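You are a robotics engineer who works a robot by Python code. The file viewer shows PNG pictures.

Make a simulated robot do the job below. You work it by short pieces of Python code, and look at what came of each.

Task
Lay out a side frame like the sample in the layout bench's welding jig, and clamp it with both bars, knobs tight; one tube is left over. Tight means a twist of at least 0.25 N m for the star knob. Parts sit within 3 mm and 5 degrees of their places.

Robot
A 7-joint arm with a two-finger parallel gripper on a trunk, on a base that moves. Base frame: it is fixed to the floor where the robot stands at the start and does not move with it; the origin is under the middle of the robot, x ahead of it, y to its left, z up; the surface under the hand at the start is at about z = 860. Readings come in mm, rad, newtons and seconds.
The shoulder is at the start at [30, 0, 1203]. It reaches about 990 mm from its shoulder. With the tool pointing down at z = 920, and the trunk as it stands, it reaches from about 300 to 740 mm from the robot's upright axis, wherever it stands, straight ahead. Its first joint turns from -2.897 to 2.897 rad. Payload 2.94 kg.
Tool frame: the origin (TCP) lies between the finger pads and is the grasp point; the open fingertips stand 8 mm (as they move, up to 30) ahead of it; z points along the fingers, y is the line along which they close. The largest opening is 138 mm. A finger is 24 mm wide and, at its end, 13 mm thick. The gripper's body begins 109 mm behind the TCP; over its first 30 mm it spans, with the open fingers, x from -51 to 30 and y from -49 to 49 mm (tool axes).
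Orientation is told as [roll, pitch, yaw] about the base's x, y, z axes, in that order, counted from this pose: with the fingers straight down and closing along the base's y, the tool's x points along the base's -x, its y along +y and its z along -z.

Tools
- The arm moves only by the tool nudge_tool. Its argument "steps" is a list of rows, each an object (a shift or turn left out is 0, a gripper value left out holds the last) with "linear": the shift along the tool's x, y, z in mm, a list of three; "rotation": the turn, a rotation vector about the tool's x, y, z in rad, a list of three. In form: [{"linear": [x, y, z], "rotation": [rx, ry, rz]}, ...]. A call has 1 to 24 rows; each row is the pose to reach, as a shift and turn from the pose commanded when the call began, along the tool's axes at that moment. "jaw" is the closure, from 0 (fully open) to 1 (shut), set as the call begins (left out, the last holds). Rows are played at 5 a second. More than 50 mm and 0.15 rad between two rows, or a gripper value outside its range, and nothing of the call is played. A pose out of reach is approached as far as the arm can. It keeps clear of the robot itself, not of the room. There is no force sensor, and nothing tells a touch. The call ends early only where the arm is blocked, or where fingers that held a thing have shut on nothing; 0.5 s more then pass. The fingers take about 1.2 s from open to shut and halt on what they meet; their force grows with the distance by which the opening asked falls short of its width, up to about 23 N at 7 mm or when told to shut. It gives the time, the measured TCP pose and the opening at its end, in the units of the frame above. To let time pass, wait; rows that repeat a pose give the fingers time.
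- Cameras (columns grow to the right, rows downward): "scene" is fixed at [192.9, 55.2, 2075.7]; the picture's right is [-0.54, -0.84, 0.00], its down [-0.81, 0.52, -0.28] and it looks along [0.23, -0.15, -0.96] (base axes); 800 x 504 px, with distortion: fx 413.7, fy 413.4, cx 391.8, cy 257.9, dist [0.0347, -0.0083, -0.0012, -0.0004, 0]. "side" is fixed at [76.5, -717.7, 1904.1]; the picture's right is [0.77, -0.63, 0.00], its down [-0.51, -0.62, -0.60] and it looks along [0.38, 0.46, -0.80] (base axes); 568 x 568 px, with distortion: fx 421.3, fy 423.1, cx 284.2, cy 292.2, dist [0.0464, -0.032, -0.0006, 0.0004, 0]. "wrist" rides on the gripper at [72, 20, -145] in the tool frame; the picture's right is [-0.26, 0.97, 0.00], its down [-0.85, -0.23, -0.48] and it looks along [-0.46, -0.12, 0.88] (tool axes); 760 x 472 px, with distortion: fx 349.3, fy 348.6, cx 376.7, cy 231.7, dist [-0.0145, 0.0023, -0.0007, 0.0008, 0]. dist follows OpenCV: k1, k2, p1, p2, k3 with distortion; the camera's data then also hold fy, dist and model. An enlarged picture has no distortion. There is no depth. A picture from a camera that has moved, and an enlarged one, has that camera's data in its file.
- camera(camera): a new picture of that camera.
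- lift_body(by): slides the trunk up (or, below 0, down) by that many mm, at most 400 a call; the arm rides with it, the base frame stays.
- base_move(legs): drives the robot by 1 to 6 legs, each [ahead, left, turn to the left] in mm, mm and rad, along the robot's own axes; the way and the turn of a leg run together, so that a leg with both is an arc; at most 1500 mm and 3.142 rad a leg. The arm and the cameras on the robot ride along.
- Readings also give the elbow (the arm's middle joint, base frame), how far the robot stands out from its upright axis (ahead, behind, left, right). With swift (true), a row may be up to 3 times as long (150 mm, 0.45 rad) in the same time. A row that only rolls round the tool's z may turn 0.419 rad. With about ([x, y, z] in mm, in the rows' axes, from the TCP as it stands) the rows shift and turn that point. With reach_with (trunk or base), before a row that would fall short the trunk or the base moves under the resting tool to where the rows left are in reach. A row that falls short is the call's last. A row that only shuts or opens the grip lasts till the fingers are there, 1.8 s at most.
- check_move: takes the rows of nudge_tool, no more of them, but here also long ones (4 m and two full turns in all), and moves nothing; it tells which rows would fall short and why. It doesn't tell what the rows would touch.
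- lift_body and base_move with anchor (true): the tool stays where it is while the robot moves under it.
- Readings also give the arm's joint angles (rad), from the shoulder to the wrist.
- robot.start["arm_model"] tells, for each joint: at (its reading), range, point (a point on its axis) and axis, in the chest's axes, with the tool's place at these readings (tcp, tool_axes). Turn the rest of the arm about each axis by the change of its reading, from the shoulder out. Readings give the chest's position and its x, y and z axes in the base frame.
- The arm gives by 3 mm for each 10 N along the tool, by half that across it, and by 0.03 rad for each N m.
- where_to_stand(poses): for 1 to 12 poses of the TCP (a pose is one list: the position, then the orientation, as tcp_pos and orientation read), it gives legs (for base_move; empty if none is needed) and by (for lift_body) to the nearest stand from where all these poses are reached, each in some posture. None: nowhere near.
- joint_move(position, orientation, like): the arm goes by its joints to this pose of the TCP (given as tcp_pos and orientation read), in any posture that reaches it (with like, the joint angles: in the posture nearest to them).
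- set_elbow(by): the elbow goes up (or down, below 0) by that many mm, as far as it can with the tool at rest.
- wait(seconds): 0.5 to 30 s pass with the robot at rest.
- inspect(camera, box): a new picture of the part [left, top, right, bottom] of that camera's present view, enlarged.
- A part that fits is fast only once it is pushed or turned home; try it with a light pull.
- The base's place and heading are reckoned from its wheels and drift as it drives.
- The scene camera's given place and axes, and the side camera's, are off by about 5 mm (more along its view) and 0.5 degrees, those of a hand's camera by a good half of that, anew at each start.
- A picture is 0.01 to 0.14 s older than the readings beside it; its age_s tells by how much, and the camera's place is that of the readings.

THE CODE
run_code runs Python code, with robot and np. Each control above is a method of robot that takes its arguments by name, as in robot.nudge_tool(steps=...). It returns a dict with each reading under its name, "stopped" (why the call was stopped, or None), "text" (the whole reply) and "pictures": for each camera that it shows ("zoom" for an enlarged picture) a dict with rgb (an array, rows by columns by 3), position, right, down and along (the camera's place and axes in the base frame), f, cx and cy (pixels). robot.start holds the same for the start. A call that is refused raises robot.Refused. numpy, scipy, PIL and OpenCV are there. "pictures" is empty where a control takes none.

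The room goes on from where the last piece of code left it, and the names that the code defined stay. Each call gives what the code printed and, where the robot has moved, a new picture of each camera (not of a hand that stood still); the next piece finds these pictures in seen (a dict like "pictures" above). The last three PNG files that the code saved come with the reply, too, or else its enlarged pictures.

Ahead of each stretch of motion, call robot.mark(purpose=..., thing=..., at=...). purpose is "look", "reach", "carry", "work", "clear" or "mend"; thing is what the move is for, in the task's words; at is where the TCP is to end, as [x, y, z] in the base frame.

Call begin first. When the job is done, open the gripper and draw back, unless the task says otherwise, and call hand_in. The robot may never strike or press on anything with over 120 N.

Request:
begin()

```text
The code runs in /workdir/runs/start0.
time: 0.0
tcp_pos: [429.3, 37.9, 1176.3]
orientation: [0.001, 0.0, 0.001]
opening: 138.1
joint angles: [0.201, 0.099, 0.314, 1.888, -0.033, 1.157, 0.126]
elbow: [100.1, -3.4, 1557.2]
trunk travel left (down, up): [-423.0, 31.0]
robot x, y, heading: [-1.5, 0.6, -0.0]
stands out: [482.0, 283.0, 283.0, 283.0]
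chest position: [0.3, -0.3, 1203.0]
chest axes: [[1.0, 0.0, 0.0], [0.0, 1.0, 0.0], [0.0, 0.0, 1.0]]
at 0 s; pictures: scene, wrist, side
```

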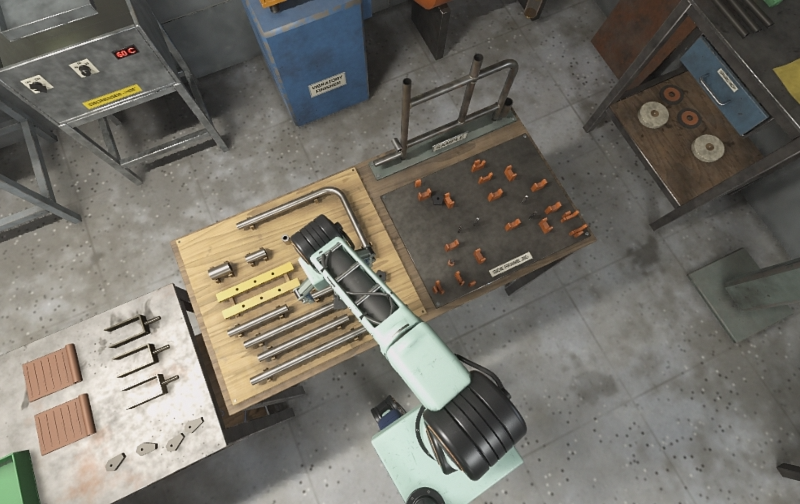

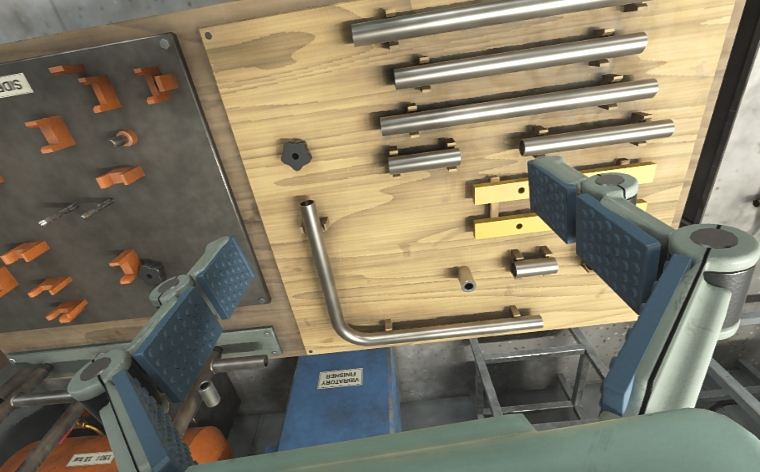

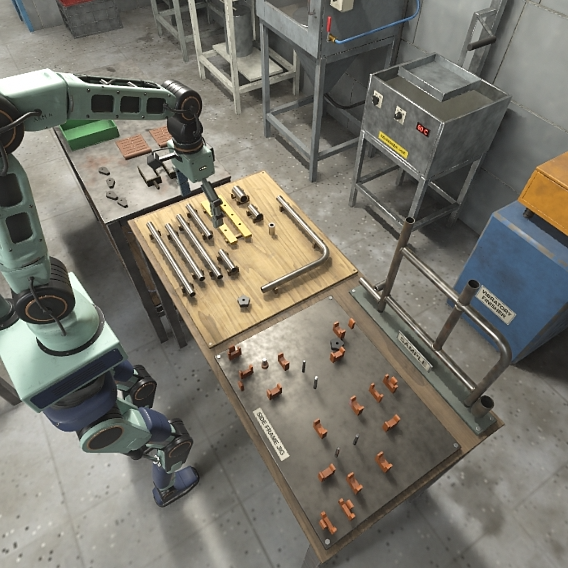

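```python
import numpy as np, cv2
from PIL import Image
print(robot.start.keys())
print(robot.start['arm_model'])
for k,v in robot.start['pictures'].items():
    print(k,{a:(b if a!='rgb' else b.shape) for a,b in v.items()})
r=robot.inspect(camera='scene',box=[370,120,610,310]); z1=r['pictures']['zoom']
print({a:(b if a!='rgb' else b.shape) for a,b in z1.items()})
r=robot.inspect(camera='side',box=[200,280,480,560]); z2=r['pictures']['zoom']
r=robot.inspect(camera='side',box=[330,200,540,440]); z3=r['pictures']['zoom']
print(r['text'])
```

```text
dict_keys(['stopped', 'text', 'time', 'tcp_pos', 'orientation', 'opening', 'joint angles', 'elbow', 'trunk travel left (down, up)', 'robot x, y, heading', 'stands out', 'chest position', 'chest axes', 'pictures', 'arm_model'])
{'at': [0.20036, 0.10036, 0.31451, 1.88932, -0.03403, 1.15698, 0.12636], 'range': [[-2.86234, 2.86234], [-1.46608, 2.05949], [-2.56563, 2.56563], [0.03491, 2.56563], [-2.86234, 2.86234], [-2.00713, 2.00713], [-3.00197, 3.00197]], 'point': [[30.0, 0.0, -140.0], [30.0, 0.0, 0.0], [40.6, -2.2, 107.5], [99.2, -3.2, 354.9], [214.7, 10.3, 341.2], [430.9, 37.7, 245.5], [430.9, 37.7, 175.5]], 'axis': [[0.0, 0.0, -1.0], [0.199, 0.98, 0.0], [0.0981, -0.0199, 0.995], [-0.1124, 0.9932, 0.031], [0.9084, 0.1153, -0.402], [-0.126, 0.992, -0.0001], [0.0001, -0.0001, -1.0]], 'slides': [False, False, False, False, False, False, False], 'tcp': [430.9, 37.7, -26.5], 'tool_axes': [[-1.0, 0.0, -0.0001], [0.0, 1.0, -0.0001], [0.0001, -0.0001, -1.0]]}
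scene {'position': array([ 192.9,   55.2, 2075.7]), 'right': array([-0.5382, -0.8428,  0.    ]), 'down': array([-0.8102,  0.5174, -0.2754]), 'along': array([ 0.2321, -0.1482, -0.9613]), 'f': 413.7, 'cx': 391.8, 'cy': 257.9, 'fy': 413.4, 'dist': array([ 0.0347, -0.0083, -0.0012, -0.0004,  0.    ]), 'model': 'radial', 'age_s': 0.04, 'rgb': (504, 800, 3)}
wrist {'position': array([ 358.3,   56.4, 1319.6]), 'right': array([ 2.617e-01,  9.652e-01, -6.000e-04]), 'down': array([ 0.8488, -0.2299,  0.476 ]), 'along': array([ 0.4594, -0.125 , -0.8794]), 'f': 349.3, 'cx': 376.7, 'cy': 231.7, 'fy': 348.6, 'dist': array([-0.0145,  0.0023, -0.0007,  0.0008,  0.    ]), 'model': 'radial', 'age_s': 0.038, 'rgb': (472, 760, 3)}
side {'position': array([  76.5, -717.7, 1904.1]), 'right': array([ 0.7733, -0.634 ,  0.    ]), 'down': array([-0.5077, -0.6192, -0.599 ]), 'along': array([ 0.3798,  0.4632, -0.8007]), 'f': 421.3, 'cx': 284.2, 'cy': 292.2, 'fy': 423.1, 'dist': array([ 0.0464, -0.032 , -0.0006,  0.0004,  0.    ]), 'model': 'radial', 'age_s': 0.093, 'rgb': (568, 568, 3)}
{'position': array([ 192.9,   55.2, 2075.7]), 'right': array([-0.5382, -0.8428,  0.    ]), 'down': array([-0.8102,  0.5174, -0.2754]), 'along': array([ 0.2321, -0.1482, -0.9613]), 'f': 1104.2, 'cx': 140.2, 'cy': 366.4, 'age_s': 0.04, 'rgb': (506, 800, 3)}
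2.39 times; it has an f, cx and cy of its own
at 0 s; pictures: 002_zoom.png, 003_zoom.png, 004_zoom.png
```

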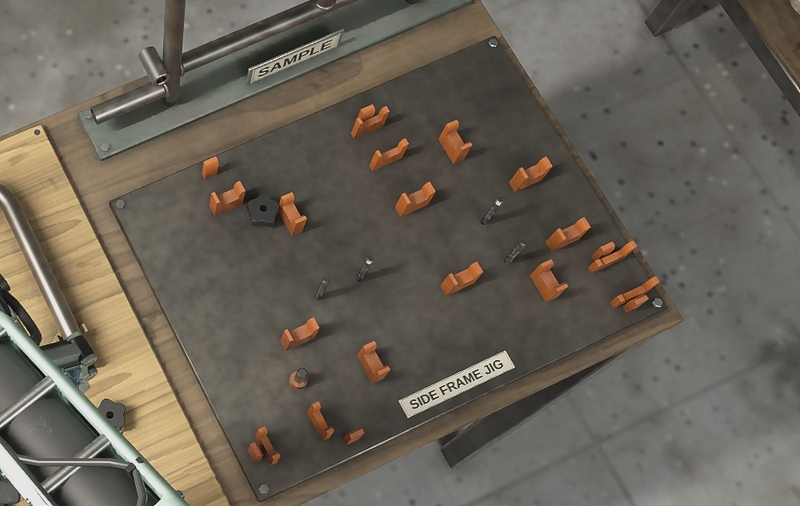

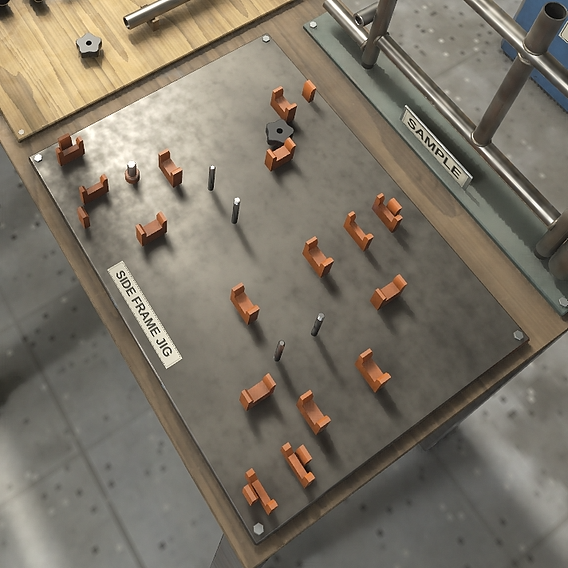

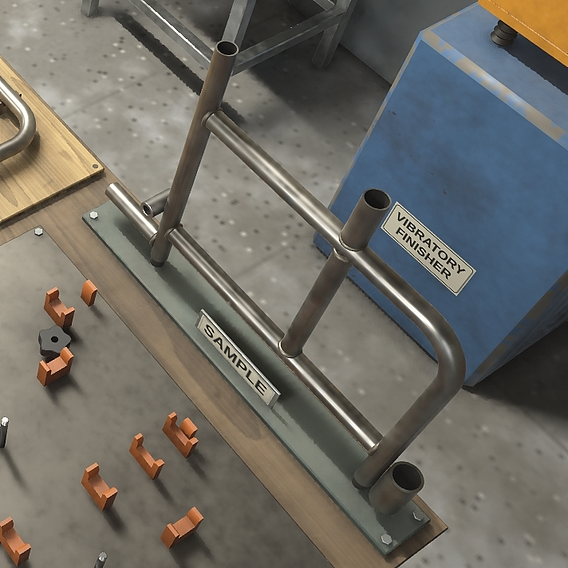

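```python
z4=robot.inspect(camera='scene',box=[360,40,540,190])['pictures']['zoom']
z5=robot.inspect(camera='scene',box=[170,160,430,420])['pictures']['zoom']
z6=robot.inspect(camera='side',box=[125,160,365,350])['pictures']['zoom']
```

```text
at 0 s; pictures: 005_zoom.png, 006_zoom.png, 007_zoom.png
```

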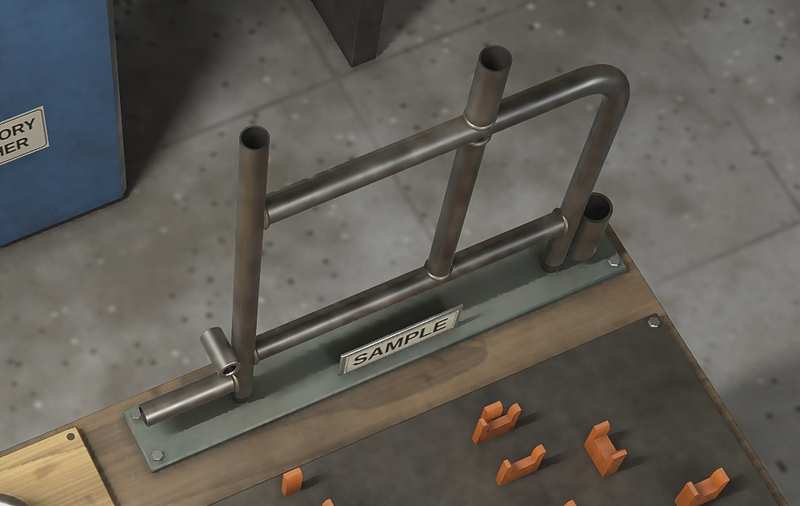

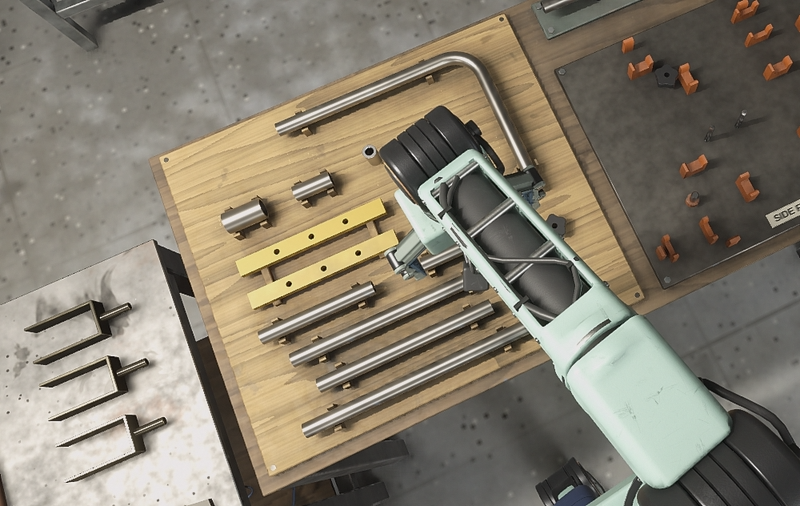

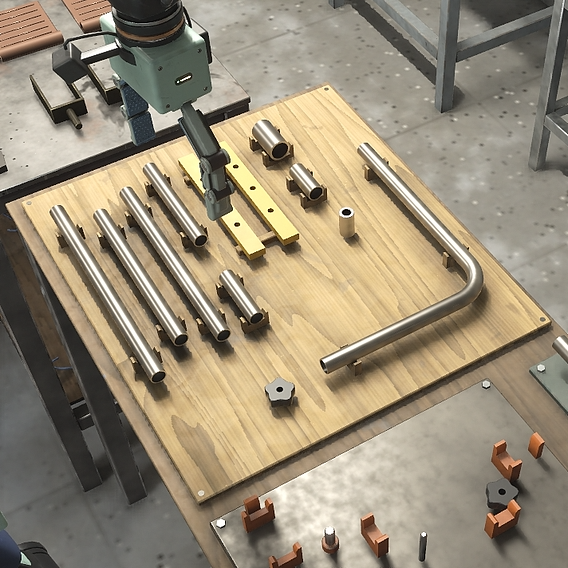

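```python
import os, copy, pickle
from scipy.spatial.transform import Rotation as Rot
from scipy.optimize import least_squares
np.set_printoptions(precision=2,suppress=True,linewidth=160)
def camR(c):
    R=np.array([c['right'],c['down'],c['along']],float)
    u,s,vt=np.linalg.svd(R); return u@vt
def K(c): return np.array([[c['f'],0,c['cx']],[0,c.get('fy',c['f']),c['cy']],[0,0,1.]])
def D(c): return np.array(c.get('dist',np.zeros(5)),float)
def proj(c,P):
    P=np.asarray(P,float); sh=P.shape[:-1]
    X=(P.reshape(-1,3)-c['position'])@camR(c).T
    x=X[:,0]/X[:,2]; y=X[:,1]/X[:,2]; k1,k2,p1,p2,k3=D(c)
    r2=x*x+y*y; f=1+k1*r2+k2*r2*r2+k3*r2**3
    xd=x*f+2*p1*x*y+p2*(r2+2*x*x); yd=y*f+p1*(r2+2*y*y)+2*p2*x*y
    k=K(c)
    return np.stack([k[0,0]*xd+k[0,2],k[1,1]*yd+k[1,2]],-1).reshape(sh+(2,))
def ray(c,uv):
    p=cv2.undistortPoints(np.array(uv,float).reshape(-1,1,2),K(c),D(c)).reshape(-1,2)
    d=np.c_[p,np.ones(len(p))]@camR(c); d/=np.linalg.norm(d,axis=1,keepdims=True)
    return d[0] if np.ndim(uv)==1 else d
def onz(c,uv,z):
    d=ray(c,uv); t=(z-c['position'][2])/d[...,2]
    return c['position']+d*np.asarray(t)[...,None]
def tri(obs):
    A=np.zeros((3,3));b=np.zeros(3)
    for c,uv in obs:
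        d=ray(c,uv);M=np.eye(3)-np.outer(d,d);A+=M;b+=M@c['position']
    P=np.linalg.solve(A,b)
    res=[np.linalg.norm(np.cross(P-c['position'],ray(c,uv))) for c,uv in obs]
    return P,np.array(res)
def zoom(cam,box):
    return robot.inspect(camera=cam,box=[float(b) for b in box])['pictures']['zoom']
def save(a,n): Image.fromarray(a).save(n)
S0=robot.start['pictures']
w1=zoom('wrist',[0,20,290,200]); w2=zoom('wrist',[0,170,290,350]); w3=zoom('wrist',[330,0,700,230])
for n,a,b in [('b1',(121,203),(266,38)),('b2',(493,42),(518,335)),('b3',(657,302),(258,528)),('b4',(263,489),(38,158))]:
    print(n,tri([(z1,a),(z2,b)]))
```

```text
b1 (array([ 667.46, -221.05,  864.05]), array([1.02, 1.02]))
b2 (array([ 603.8 , -731.99,  857.43]), array([1.66, 1.66]))
b3 (array([ 226.16, -682.37,  857.73]), array([2.17, 2.17]))
b4 (array([ 292.  , -170.54,  860.29]), array([1.76, 1.76]))
at 0 s; pictures: 008_zoom.png, 009_zoom.png, 010_zoom.png
```

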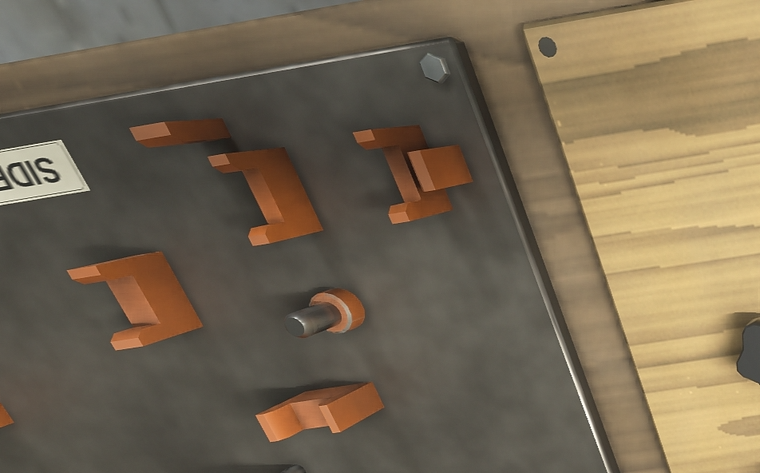

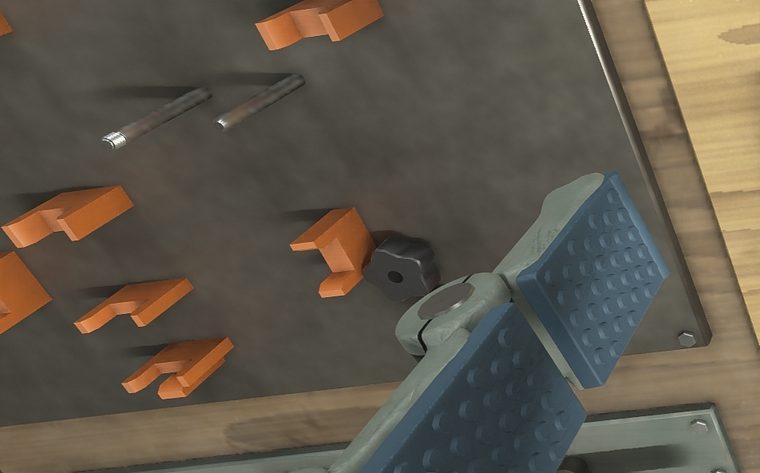

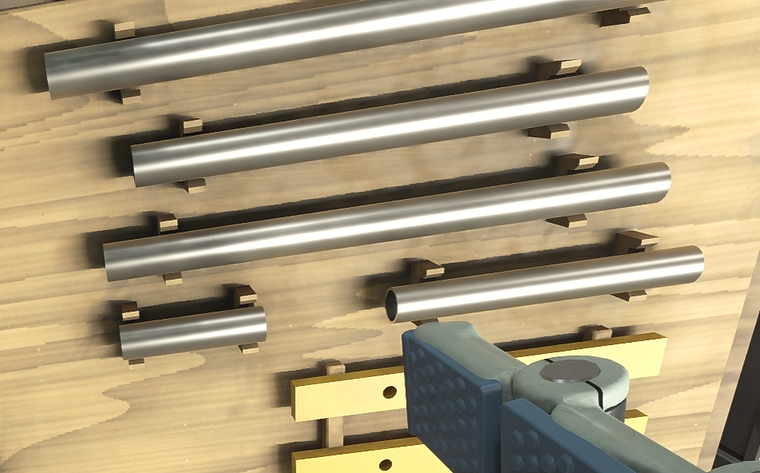

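```python
import time
SZ={'scene':(800,504),'side':(568,568),'wrist':(760,472)}
def mosaic(cam,box,mag=6.0):
    W,H=SZ[cam]; base=robot.camera(camera=cam)['pictures'][cam]
    tw,th=W/mag,H/mag
    l,t,r,b=box
    nx=max(1,int(np.ceil((r-l-tw)/(tw*0.88)))+1); ny=max(1,int(np.ceil((b-t-th)/(th*0.88)))+1)
    F=base['f']*mag
    out={k:base[k] for k in ('position','right','down','along')}
    out['f']=F; out['cx']=(base['cx']-l)*mag; out['cy']=(base['cy']-t)*mag
    ow,oh=int((r-l)*mag),int((b-t)*mag)
    acc=np.zeros((oh,ow,3),np.float32); wt=np.zeros((oh,ow),np.float32)
    for x in (np.linspace(l,r-tw,nx) if nx>1 else [min(max((l+r-tw)/2,0),W-tw)]):
        for y in (np.linspace(t,b-th,ny) if ny>1 else [min(max((t+b-th)/2,0),H-th)]):
            z=zoom(cam,[x,y,x+tw,y+th])
            Hm=K(out)@camR(out)@camR(z).T@np.linalg.inv(K(z))
            h,w=z['rgb'].shape[:2]
            m=np.minimum.outer(np.minimum(np.arange(h),np.arange(h)[::-1]),np.minimum(np.arange(w),np.arange(w)[::-1])).astype(np.float32)
            m=np.clip(m-1,0,30)
            ww=cv2.warpPerspective(m,Hm,(ow,oh))
            acc+=cv2.warpPerspective(z['rgb'].astype(np.float32),Hm,(ow,oh),flags=cv2.INTER_CUBIC)*ww[...,None]; wt+=ww
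    out['rgb']=np.clip(acc/np.maximum(wt,1e-6)[...,None],0,255).astype(np.uint8)
    out['name']=cam
    return out
t0=time.time()
Msc=mosaic('scene',[165,40,605,420]); print(time.time()-t0)
Msi=mosaic('side',[120,165,520,568]); print(time.time()-t0)
Mw0=mosaic('wrist',[0,0,760,430],4); print(time.time()-t0)
def ortho(c,x0,x1,y0,y1,z,s=2.0,O=(0,0),ang=0):
    # picture: up = +u(x), left = +v(y)
    us=np.arange(x1,x0,-1/s); vs=np.arange(y1,y0,-1/s)
    U,V=np.meshgrid(us,vs,indexing='ij')
    ca,sa=np.cos(ang),np.sin(ang)
    P=np.stack([O[0]+ca*U-sa*V,O[1]+sa*U+ca*V,np.full_like(U,z)],-1)
    uv=proj(c,P).astype(np.float32)
    return cv2.remap(c['rgb'],uv[...,0],uv[...,1],cv2.INTER_CUBIC)
save(ortho(Msc,190,700,-770,-140,895,2),'o1.png')
save(ortho(Msi,190,700,-770,-140,895,2),'o2.png')
save(ortho(Mw0,250,850,-220,440,880,2),'o3.png')
```

```text
16.92620539665222
35.960509300231934
52.616142988204956
at 0 s; pictures: o1.png, o2.png, o3.png
```

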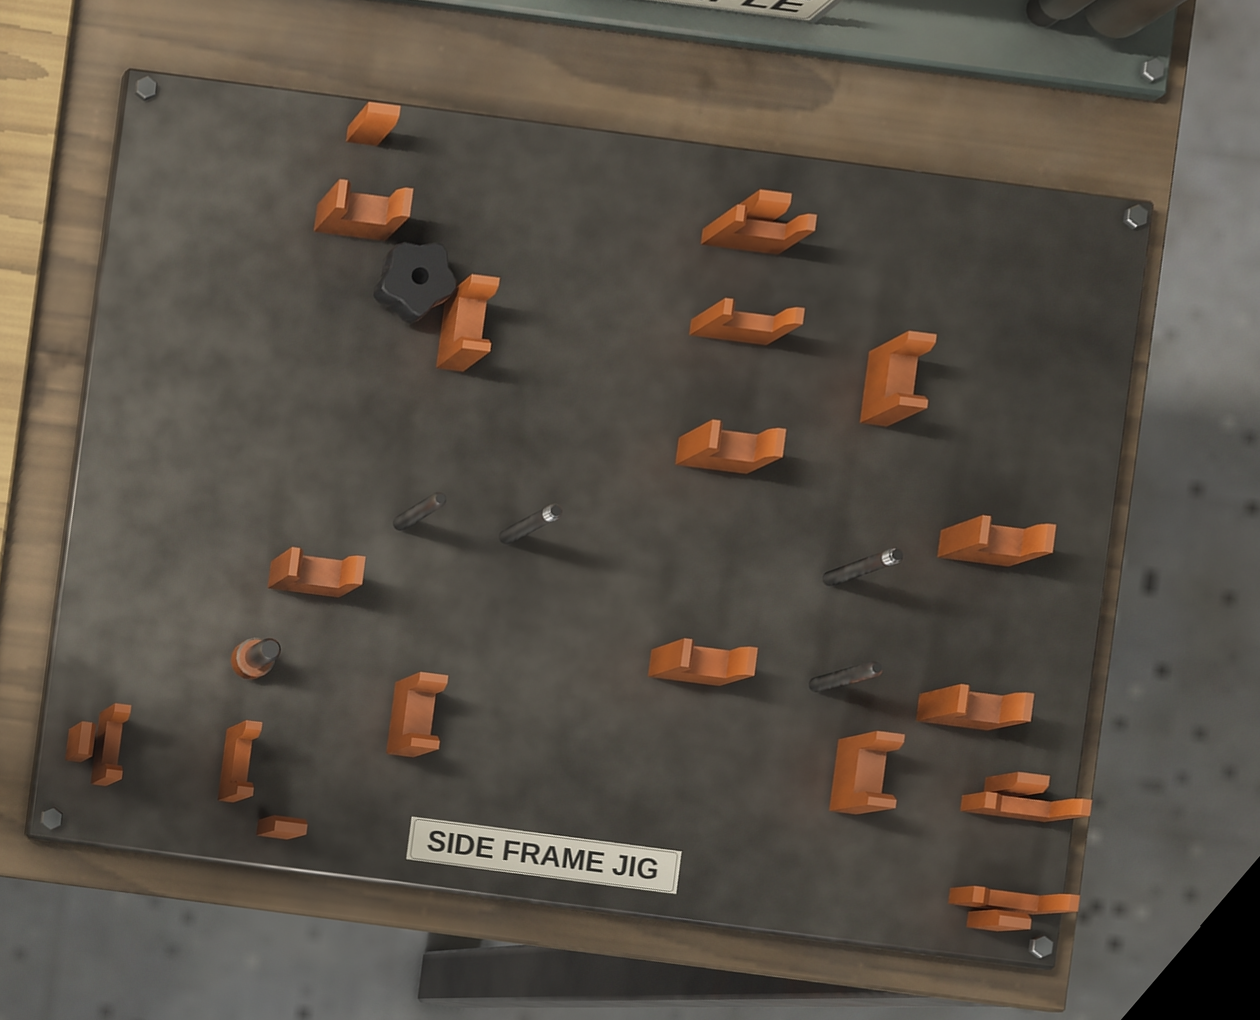

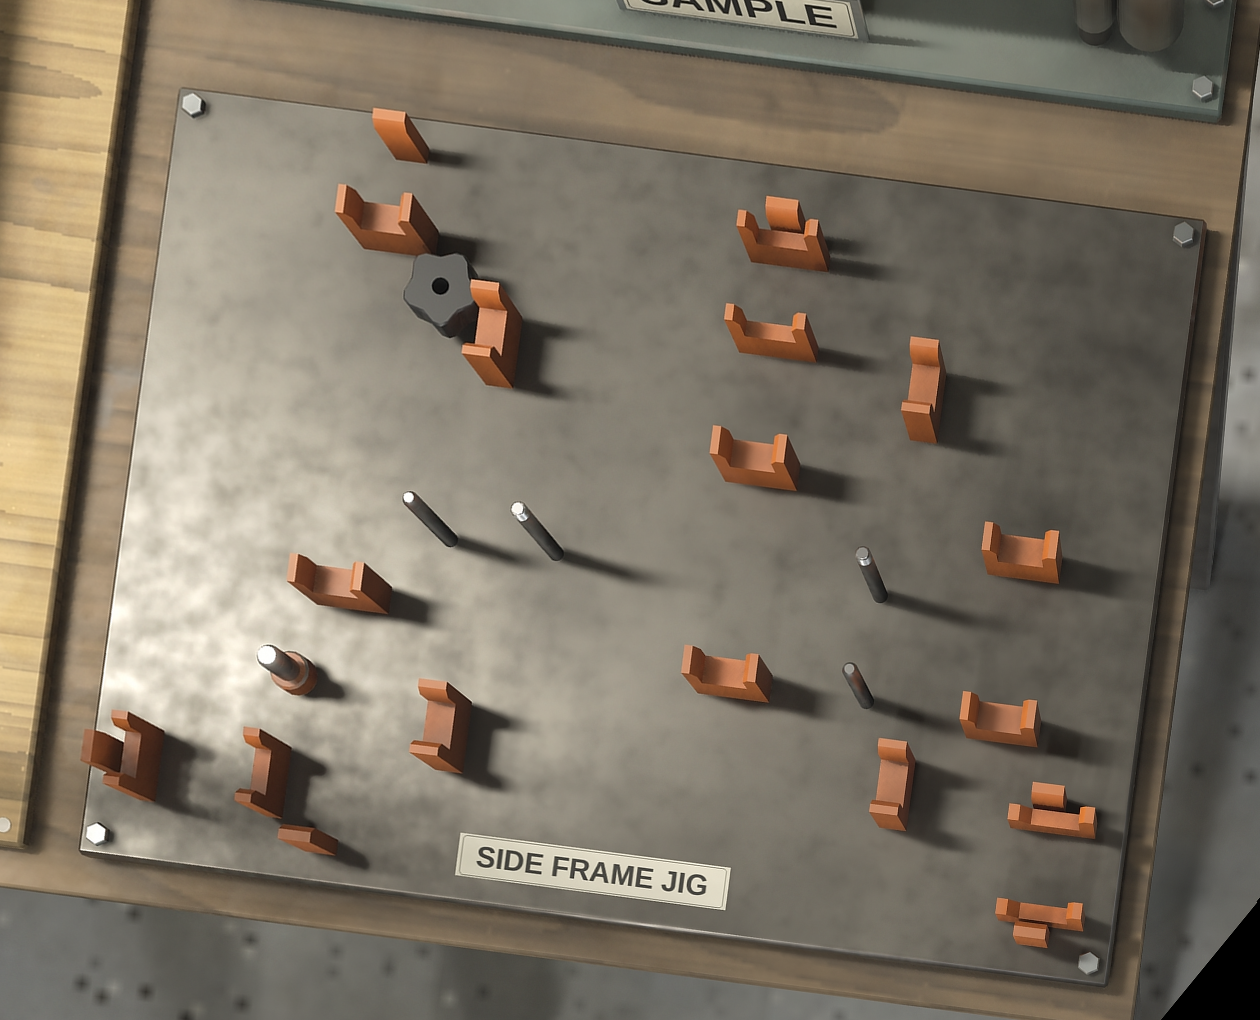

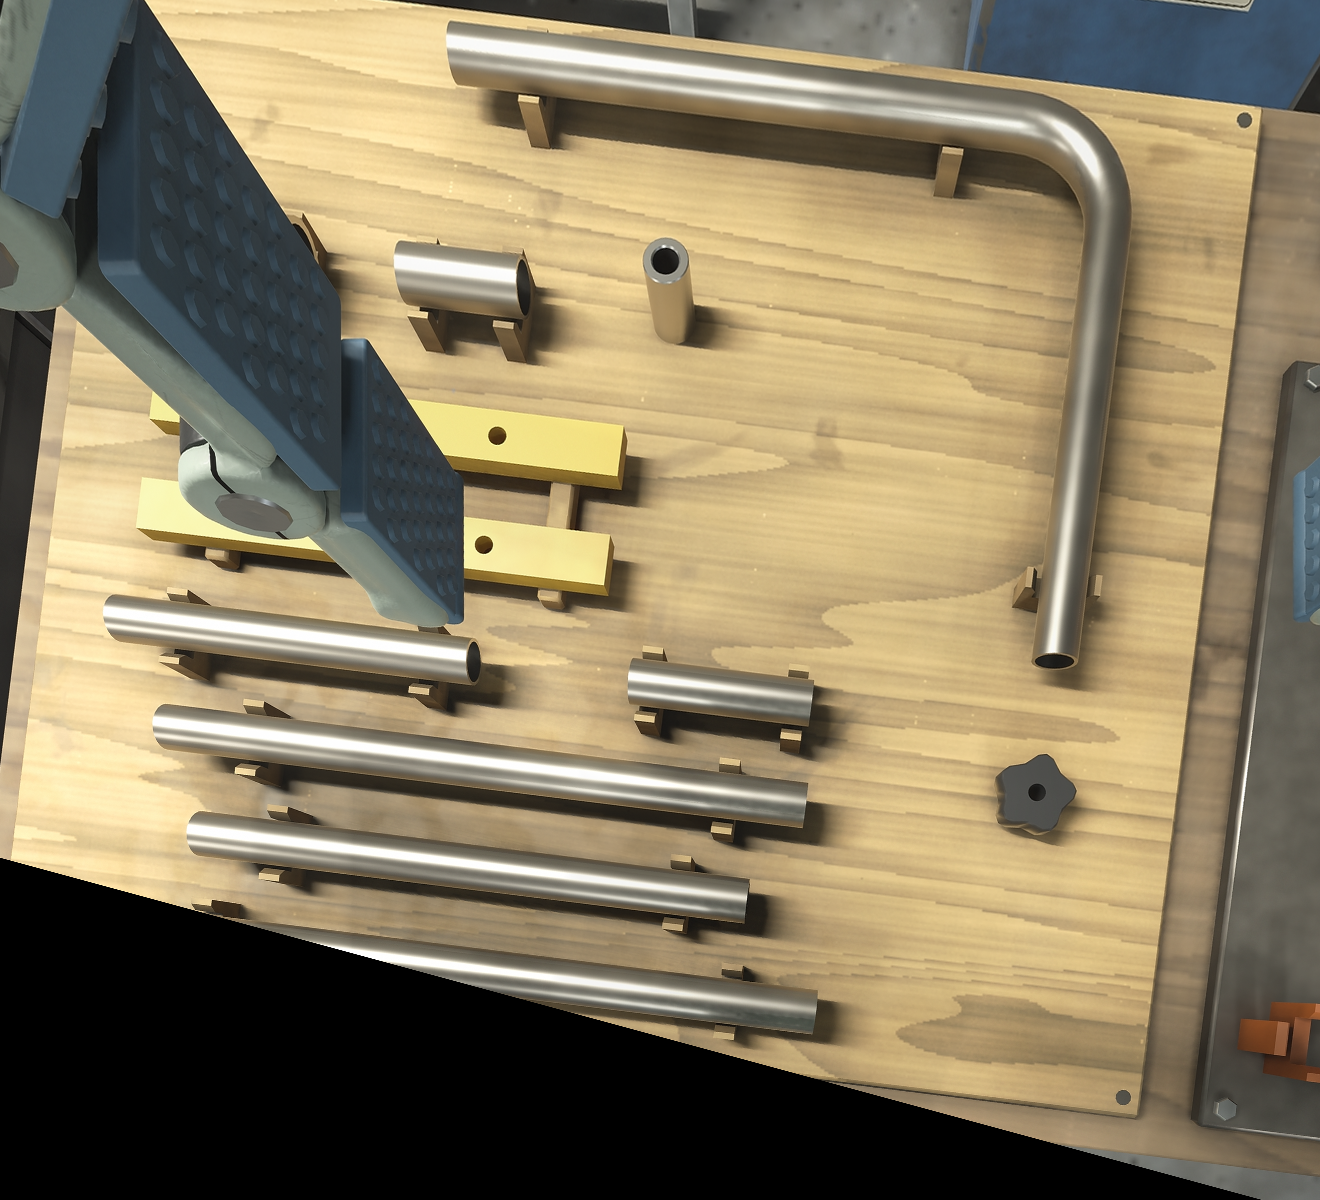

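```python
ANG=np.radians(-7.25); O=np.array([292.,-170.5])
def B2W(p):
    p=np.asarray(p,float); ca,sa=np.cos(ANG),np.sin(ANG)
    return np.stack([O[0]+ca*p[...,0]-sa*p[...,1],O[1]+sa*p[...,0]+ca*p[...,1],p[...,2]],-1)
def W2B(p):
    p=np.asarray(p,float); ca,sa=np.cos(ANG),np.sin(ANG); x=p[...,0]-O[0]; y=p[...,1]-O[1]
    return np.stack([ca*x+sa*y,-sa*x+ca*y,p[...,2]],-1)
def bortho(c,u0,u1,v0,v1,z,s=2.0,grid=0):
    im=ortho(c,u0,u1,v0,v1,z,s,O,ANG).copy()
    if grid:
        ov=im.copy()
        for u in np.arange(np.ceil(u0/grid)*grid,u1,grid):
            y=int(round((u1-u)*s)); cv2.line(ov,(0,y),(im.shape[1],y),(0,255,255),1)
        for v in np.arange(np.ceil(v0/grid)*grid,v1,grid):
            x=int(round((v1-v)*s)); cv2.line(ov,(x,0),(x,im.shape[0]),(0,255,255),1)
        im=cv2.addWeighted(im,0.75,ov,0.25,0)
        for u in np.arange(np.ceil(u0/grid)*grid,u1,grid):
            cv2.putText(im,'%g'%u,(2,int((u1-u)*s)-2),0,0.4,(0,255,255),1)
        for v in np.arange(np.ceil(v0/grid)*grid,v1,grid):
            cv2.putText(im,'%g'%v,(int((v1-v)*s)+2,12),0,0.4,(0,255,255),1)
    return im
save(bortho(Msc,-40,520,-30,640,860,2,50),'o1.png')
save(bortho(Msi,-40,520,-30,640,860,2,50),'o2.png')
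save(bortho(Mw0,-40,420,-400,100,860,2,50),'o3.png')
```

```text
at 0 s; pictures: o1.png, o2.png, o3.png
```

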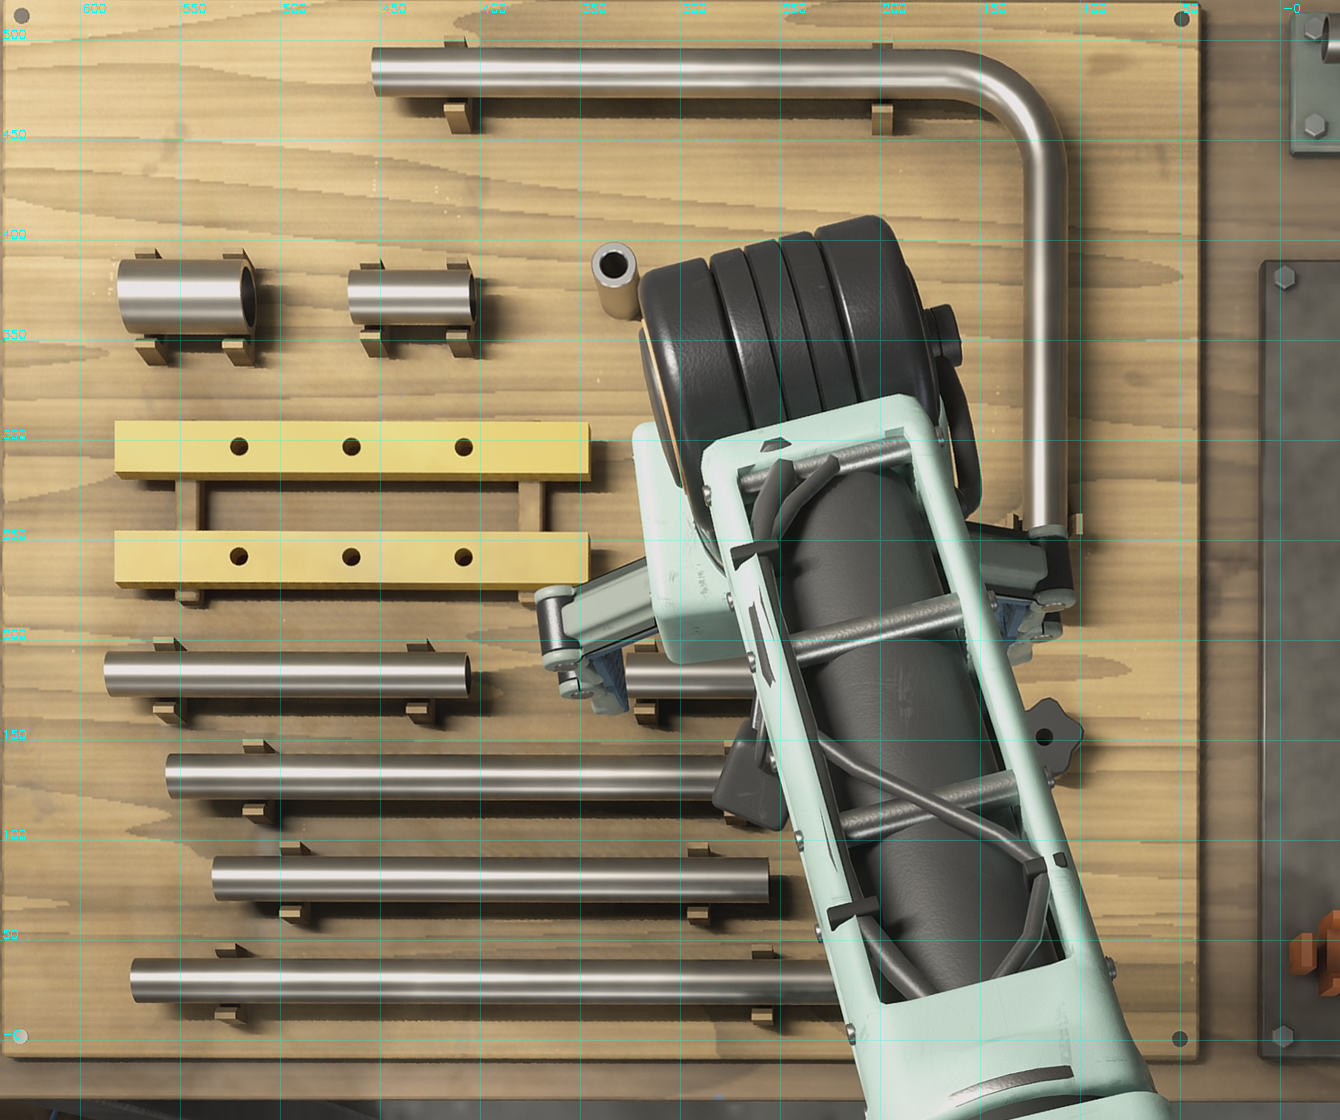

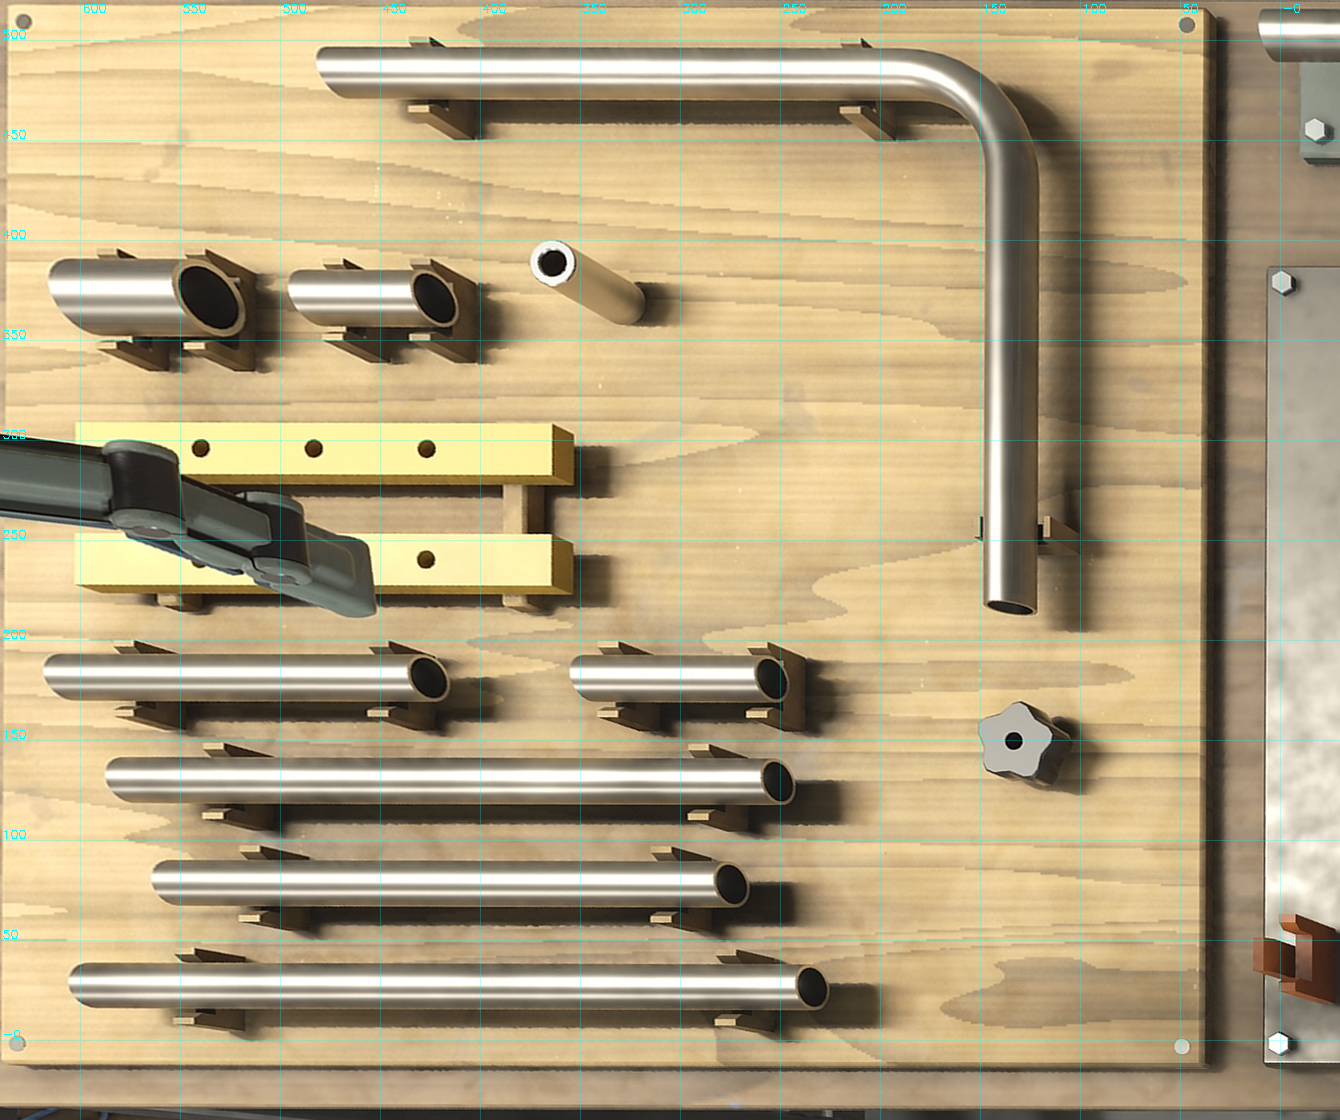

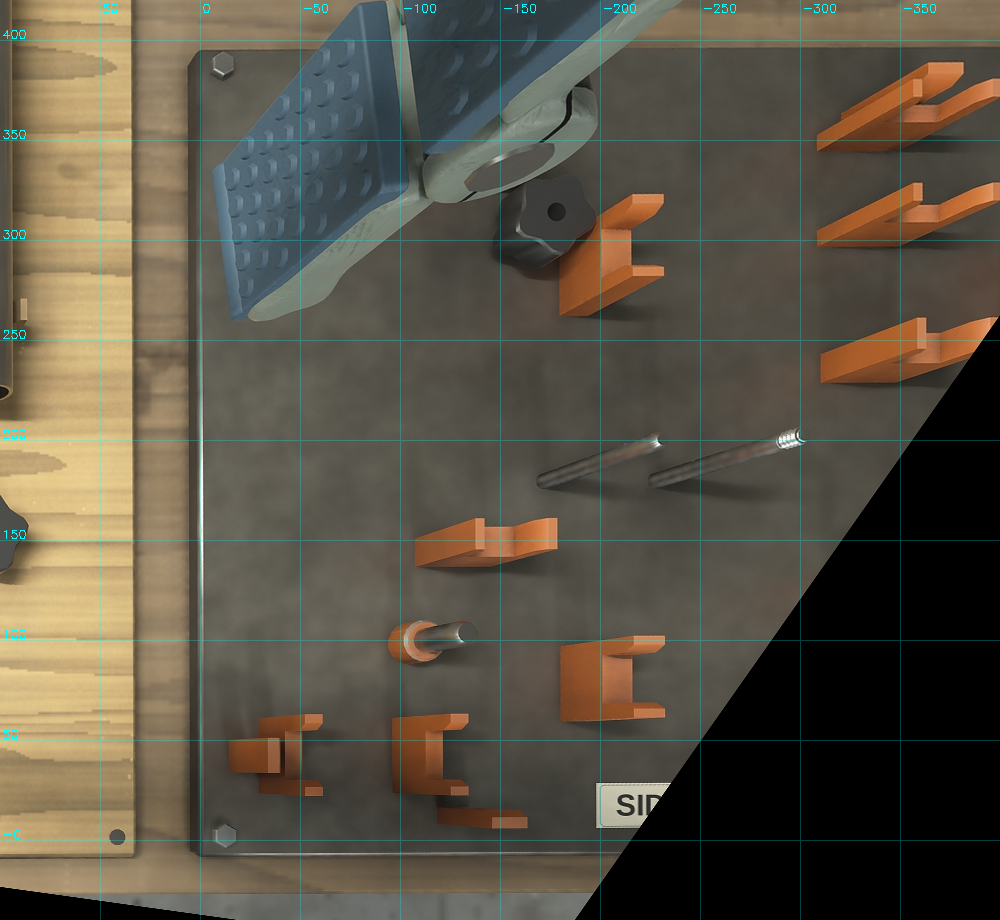

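```python
def px_b(c,u1,v1,z,s,p): return proj(c,B2W([u1-p[1]/s,v1-p[0]/s,z]))
def px_w(c,x1,y1,z,s,p): return proj(c,np.array([x1-p[1]/s,y1-p[0]/s,z]))
OBS=[]
def add(cn,c,fn,args,d):
    for k,p in d.items(): OBS.append((cn,k,fn(c,*args,p)))
add('sc',Msc,px_b,(520,640,860,2),dict(dFL=(21.5,16),dFR=(1181.5,19),dNL=(20.5,1036.5),dNR=(1180,1039),bFL=(1284.5,277),bNL=(1283,1036),sb=(1315,125),hf1=(238.5,447),hf2=(351.5,447),hf3=(464,447.5),hn3=(463.5,557),bush=(613.5,264),k1=(1044.5,737)))
add('si',Msi,px_b,(520,640,860,2),dict(dFL=(23.5,21.5),dFR=(1186.5,24.5),dNL=(17,1043),dNR=(1182,1046.5),bFL=(1281.5,282),bNL=(1278,1042.5),sb=(1314.5,129),hf1=(200.5,448),hf2=(313.5,448.5),hf3=(426.5,449),hn3=(426,559.5),bush=(552.5,262.5),k1=(1014,741)))
add('w0',Mw0,px_w,(850,440,880,2),dict(dFR=(1244.5,120),dNR=(1123,1097.5),bNL=(1226,1109),hf3=(497,435.5),hn3=(484,545),bush=(665.5,260),k1=(1037,792.5)))
add('w0',Mw0,px_b,(420,100,860,2),dict(bFL=(223.5,63),k2=(556.5,212),s1=(799,436),g1=(659,440),peg=(467,633)))
add('sc',Msc,px_w,(700,-140,895,2),dict(k2=(420,276),bFR=(1136,215),bNR=(1041,946),s1=(553,512),g1=(440,499),peg=(270,650),s2=(895,555),g2=(875,667)))
add('si',Msi,px_w,(700,-140,895,2),dict(k2=(440.5,286),bFR=(1183,233),bNR=(1088,963),s1=(518,508),g1=(408.5,497),peg=(266.5,654),s2=(863,553),g2=(849.5,668)))
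CAM={'sc':Msc,'si':Msi,'w0':Mw0}
def adj(c,d):
    R=camR(c); R2=Rot.from_rotvec(d[3:]).as_matrix()@R
    o=dict(c); o['position']=c['position']+d[:3]@R; o['right'],o['down'],o['along']=R2; return o
names=sorted({k for _,k,_ in OBS})
P0=np.array([tri([(CAM[cn],uv) for cn,k,uv in OBS if k==n])[0] for n in names])
def res(x):
    cs={cn:adj(CAM[cn],x[6*i:6*i+6]) for i,cn in enumerate(CAM)}
    P=x[18:].reshape(-1,3); r=[]
    for cn,k,uv in OBS:
        p=P[names.index(k)];c=cs[cn]
        r+=list((proj(c,p)-uv)/c['f']*np.linalg.norm(p-c['position'])/0.35)
    for i,sg in enumerate([1,1,0.55]):
        r+=list(x[6*i:6*i+6]/(np.array([3,3,6,.005,.005,.005])*sg))
    for grp in (['dFL','dFR','dNL','dNR'],['bFL','bFR','bNL','bNR'],['s1','s2'],['g1','g2'],['hf1','hf2','hf3','hn3']):
        z=np.array([P[names.index(k),2] for k in grp]); r+=list((z-z.mean())/0.1)
    return np.array(r)
sol=least_squares(res,np.r_[np.zeros(18),P0.ravel()],x_scale='jac')
print(sol.cost); print(sol.x[:18].reshape(3,6)*[1,1,1,1e3,1e3,1e3])
PT={n:p for n,p in zip(names,sol.x[18:].reshape(-1,3))}
for n in names: print(n,PT[n],W2B(PT[n]))
C={cn:adj(CAM[cn],sol.x[6*i:6*i+6]) for i,cn in enumerate(CAM)}
print(np.round(sol.fun[:2*len(OBS)]*0.35,1))
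```

```text
9.757479155823203
[[ 0.38 -2.27 -1.22 -0.01 -4.11  3.32]
 [ 1.03 -0.78  2.78 -0.56 -1.03  4.98]
 [ 0.14 -0.99 -0.99 -1.43  1.34 -2.41]]
bFL [ 665.   -223.95  871.63] [376.76  -5.95 871.63]
bFR [ 601.26 -731.    871.63] [ 377.52 -516.99  871.63]
bNL [ 291.76 -176.72  871.63] [  0.54  -6.2  871.63]
bNR [ 227.33 -683.71  871.63] [   0.61 -517.27  871.63]
bush [697.44 104.01 905.41] [367.56 323.48 905.41]
dFL [872.63 382.2  866.17] [506.24 621.56 866.17]
dFR [ 800.81 -190.13  866.17] [507.22  44.74 866.17]
dNL [369.51 445.92 866.16] [ -0.9  621.28 866.16]
dNR [ 296.98 -126.46  866.16] [ -0.62  44.32 866.16]
g1 [ 443.98 -355.6   924.88] [ 174.13 -164.44  924.88]
g2 [ 362.2  -569.29  924.87] [ 119.97 -386.74  924.87]
hf1 [638.33 297.03 889.77] [284.56 507.49 889.77]
hf2 [631.46 242.52 889.78] [284.62 452.56 889.78]
hf3 [624.57 188.27 889.79] [284.63 397.87 889.79]
hn3 [571.37 194.98 889.78] [231.02 397.81 889.78]
k1 [449.87 -75.76 887.77] [144.66 113.91 887.77]
k2 [ 563.46 -358.01  889.91] [ 292.95 -151.75  889.91]
peg [ 373.1  -278.56  905.75] [ 94.09 -96.96 905.75]
s1 [ 436.97 -409.73  929.51] [ 174.   -219.02  929.51]
s2 [ 416.24 -576.33  929.51] [ 174.46 -386.9   929.51]
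sb [ 738.72 -248.65  870.23] [453.01 -21.15 870.23]
[-0.  -0.   0.  -0.   0.1  0.1  0.   0.   0.1  0.   0.1 -0.1 -0.  -0.2  0.  -0.2 -0.   0.  -0.2  0.   0.1  0.2  0.   0.2  0.1  0.1 -0.   0.1 -0.   0.1  0.1
 -0.2  0.1 -0.1  0.1 -0.1 -0.1  0.  -0.1  0.1 -0.2 -0.1  0.   0.   0.   0.   0.1 -0.   0.1 -0.   0.1 -0.1  0.1  0.1 -0.  -0.   0.1  0.  -0.2 -0.1  0.1  0.1
  0.   0.1  0.  -0.   0.  -0.1 -0.  -0.   0.  -0.  -0.2  0.1 -0.  -0.  -0.   0.   0.1  0.3  0.1  0.2  0.  -0.4 -0.5  0.  -0.2 -0.3 -0.1 -0.   0.1  0.1  0.
 -0.   0.2 -0.2  0.2 -0.1 -0.4  0.1  0.   0.3 -0.3  0.2 -0.   0.1  0.1 -0.1]
at 0 s; pictures: none, as the robot has not moved
```

```python
O=PT['bNL'][:2].copy(); d=PT['bNL']-PT['bNR']; ANG=np.arctan2(d[1],d[0])-np.pi/2; print(np.degrees(ANG))
save(bortho(C['sc'],-10,390,-260,10,900,4,20),'o1.png')
save(bortho(C['si'],-10,390,-260,10,900,4,20),'o2.png')
save(bortho(C['w0'],-10,390,-260,10,900,4,20),'o3.png')
```

```text
-7.242742673490835
at 0 s; pictures: o1.png, o2.png, o3.png
```

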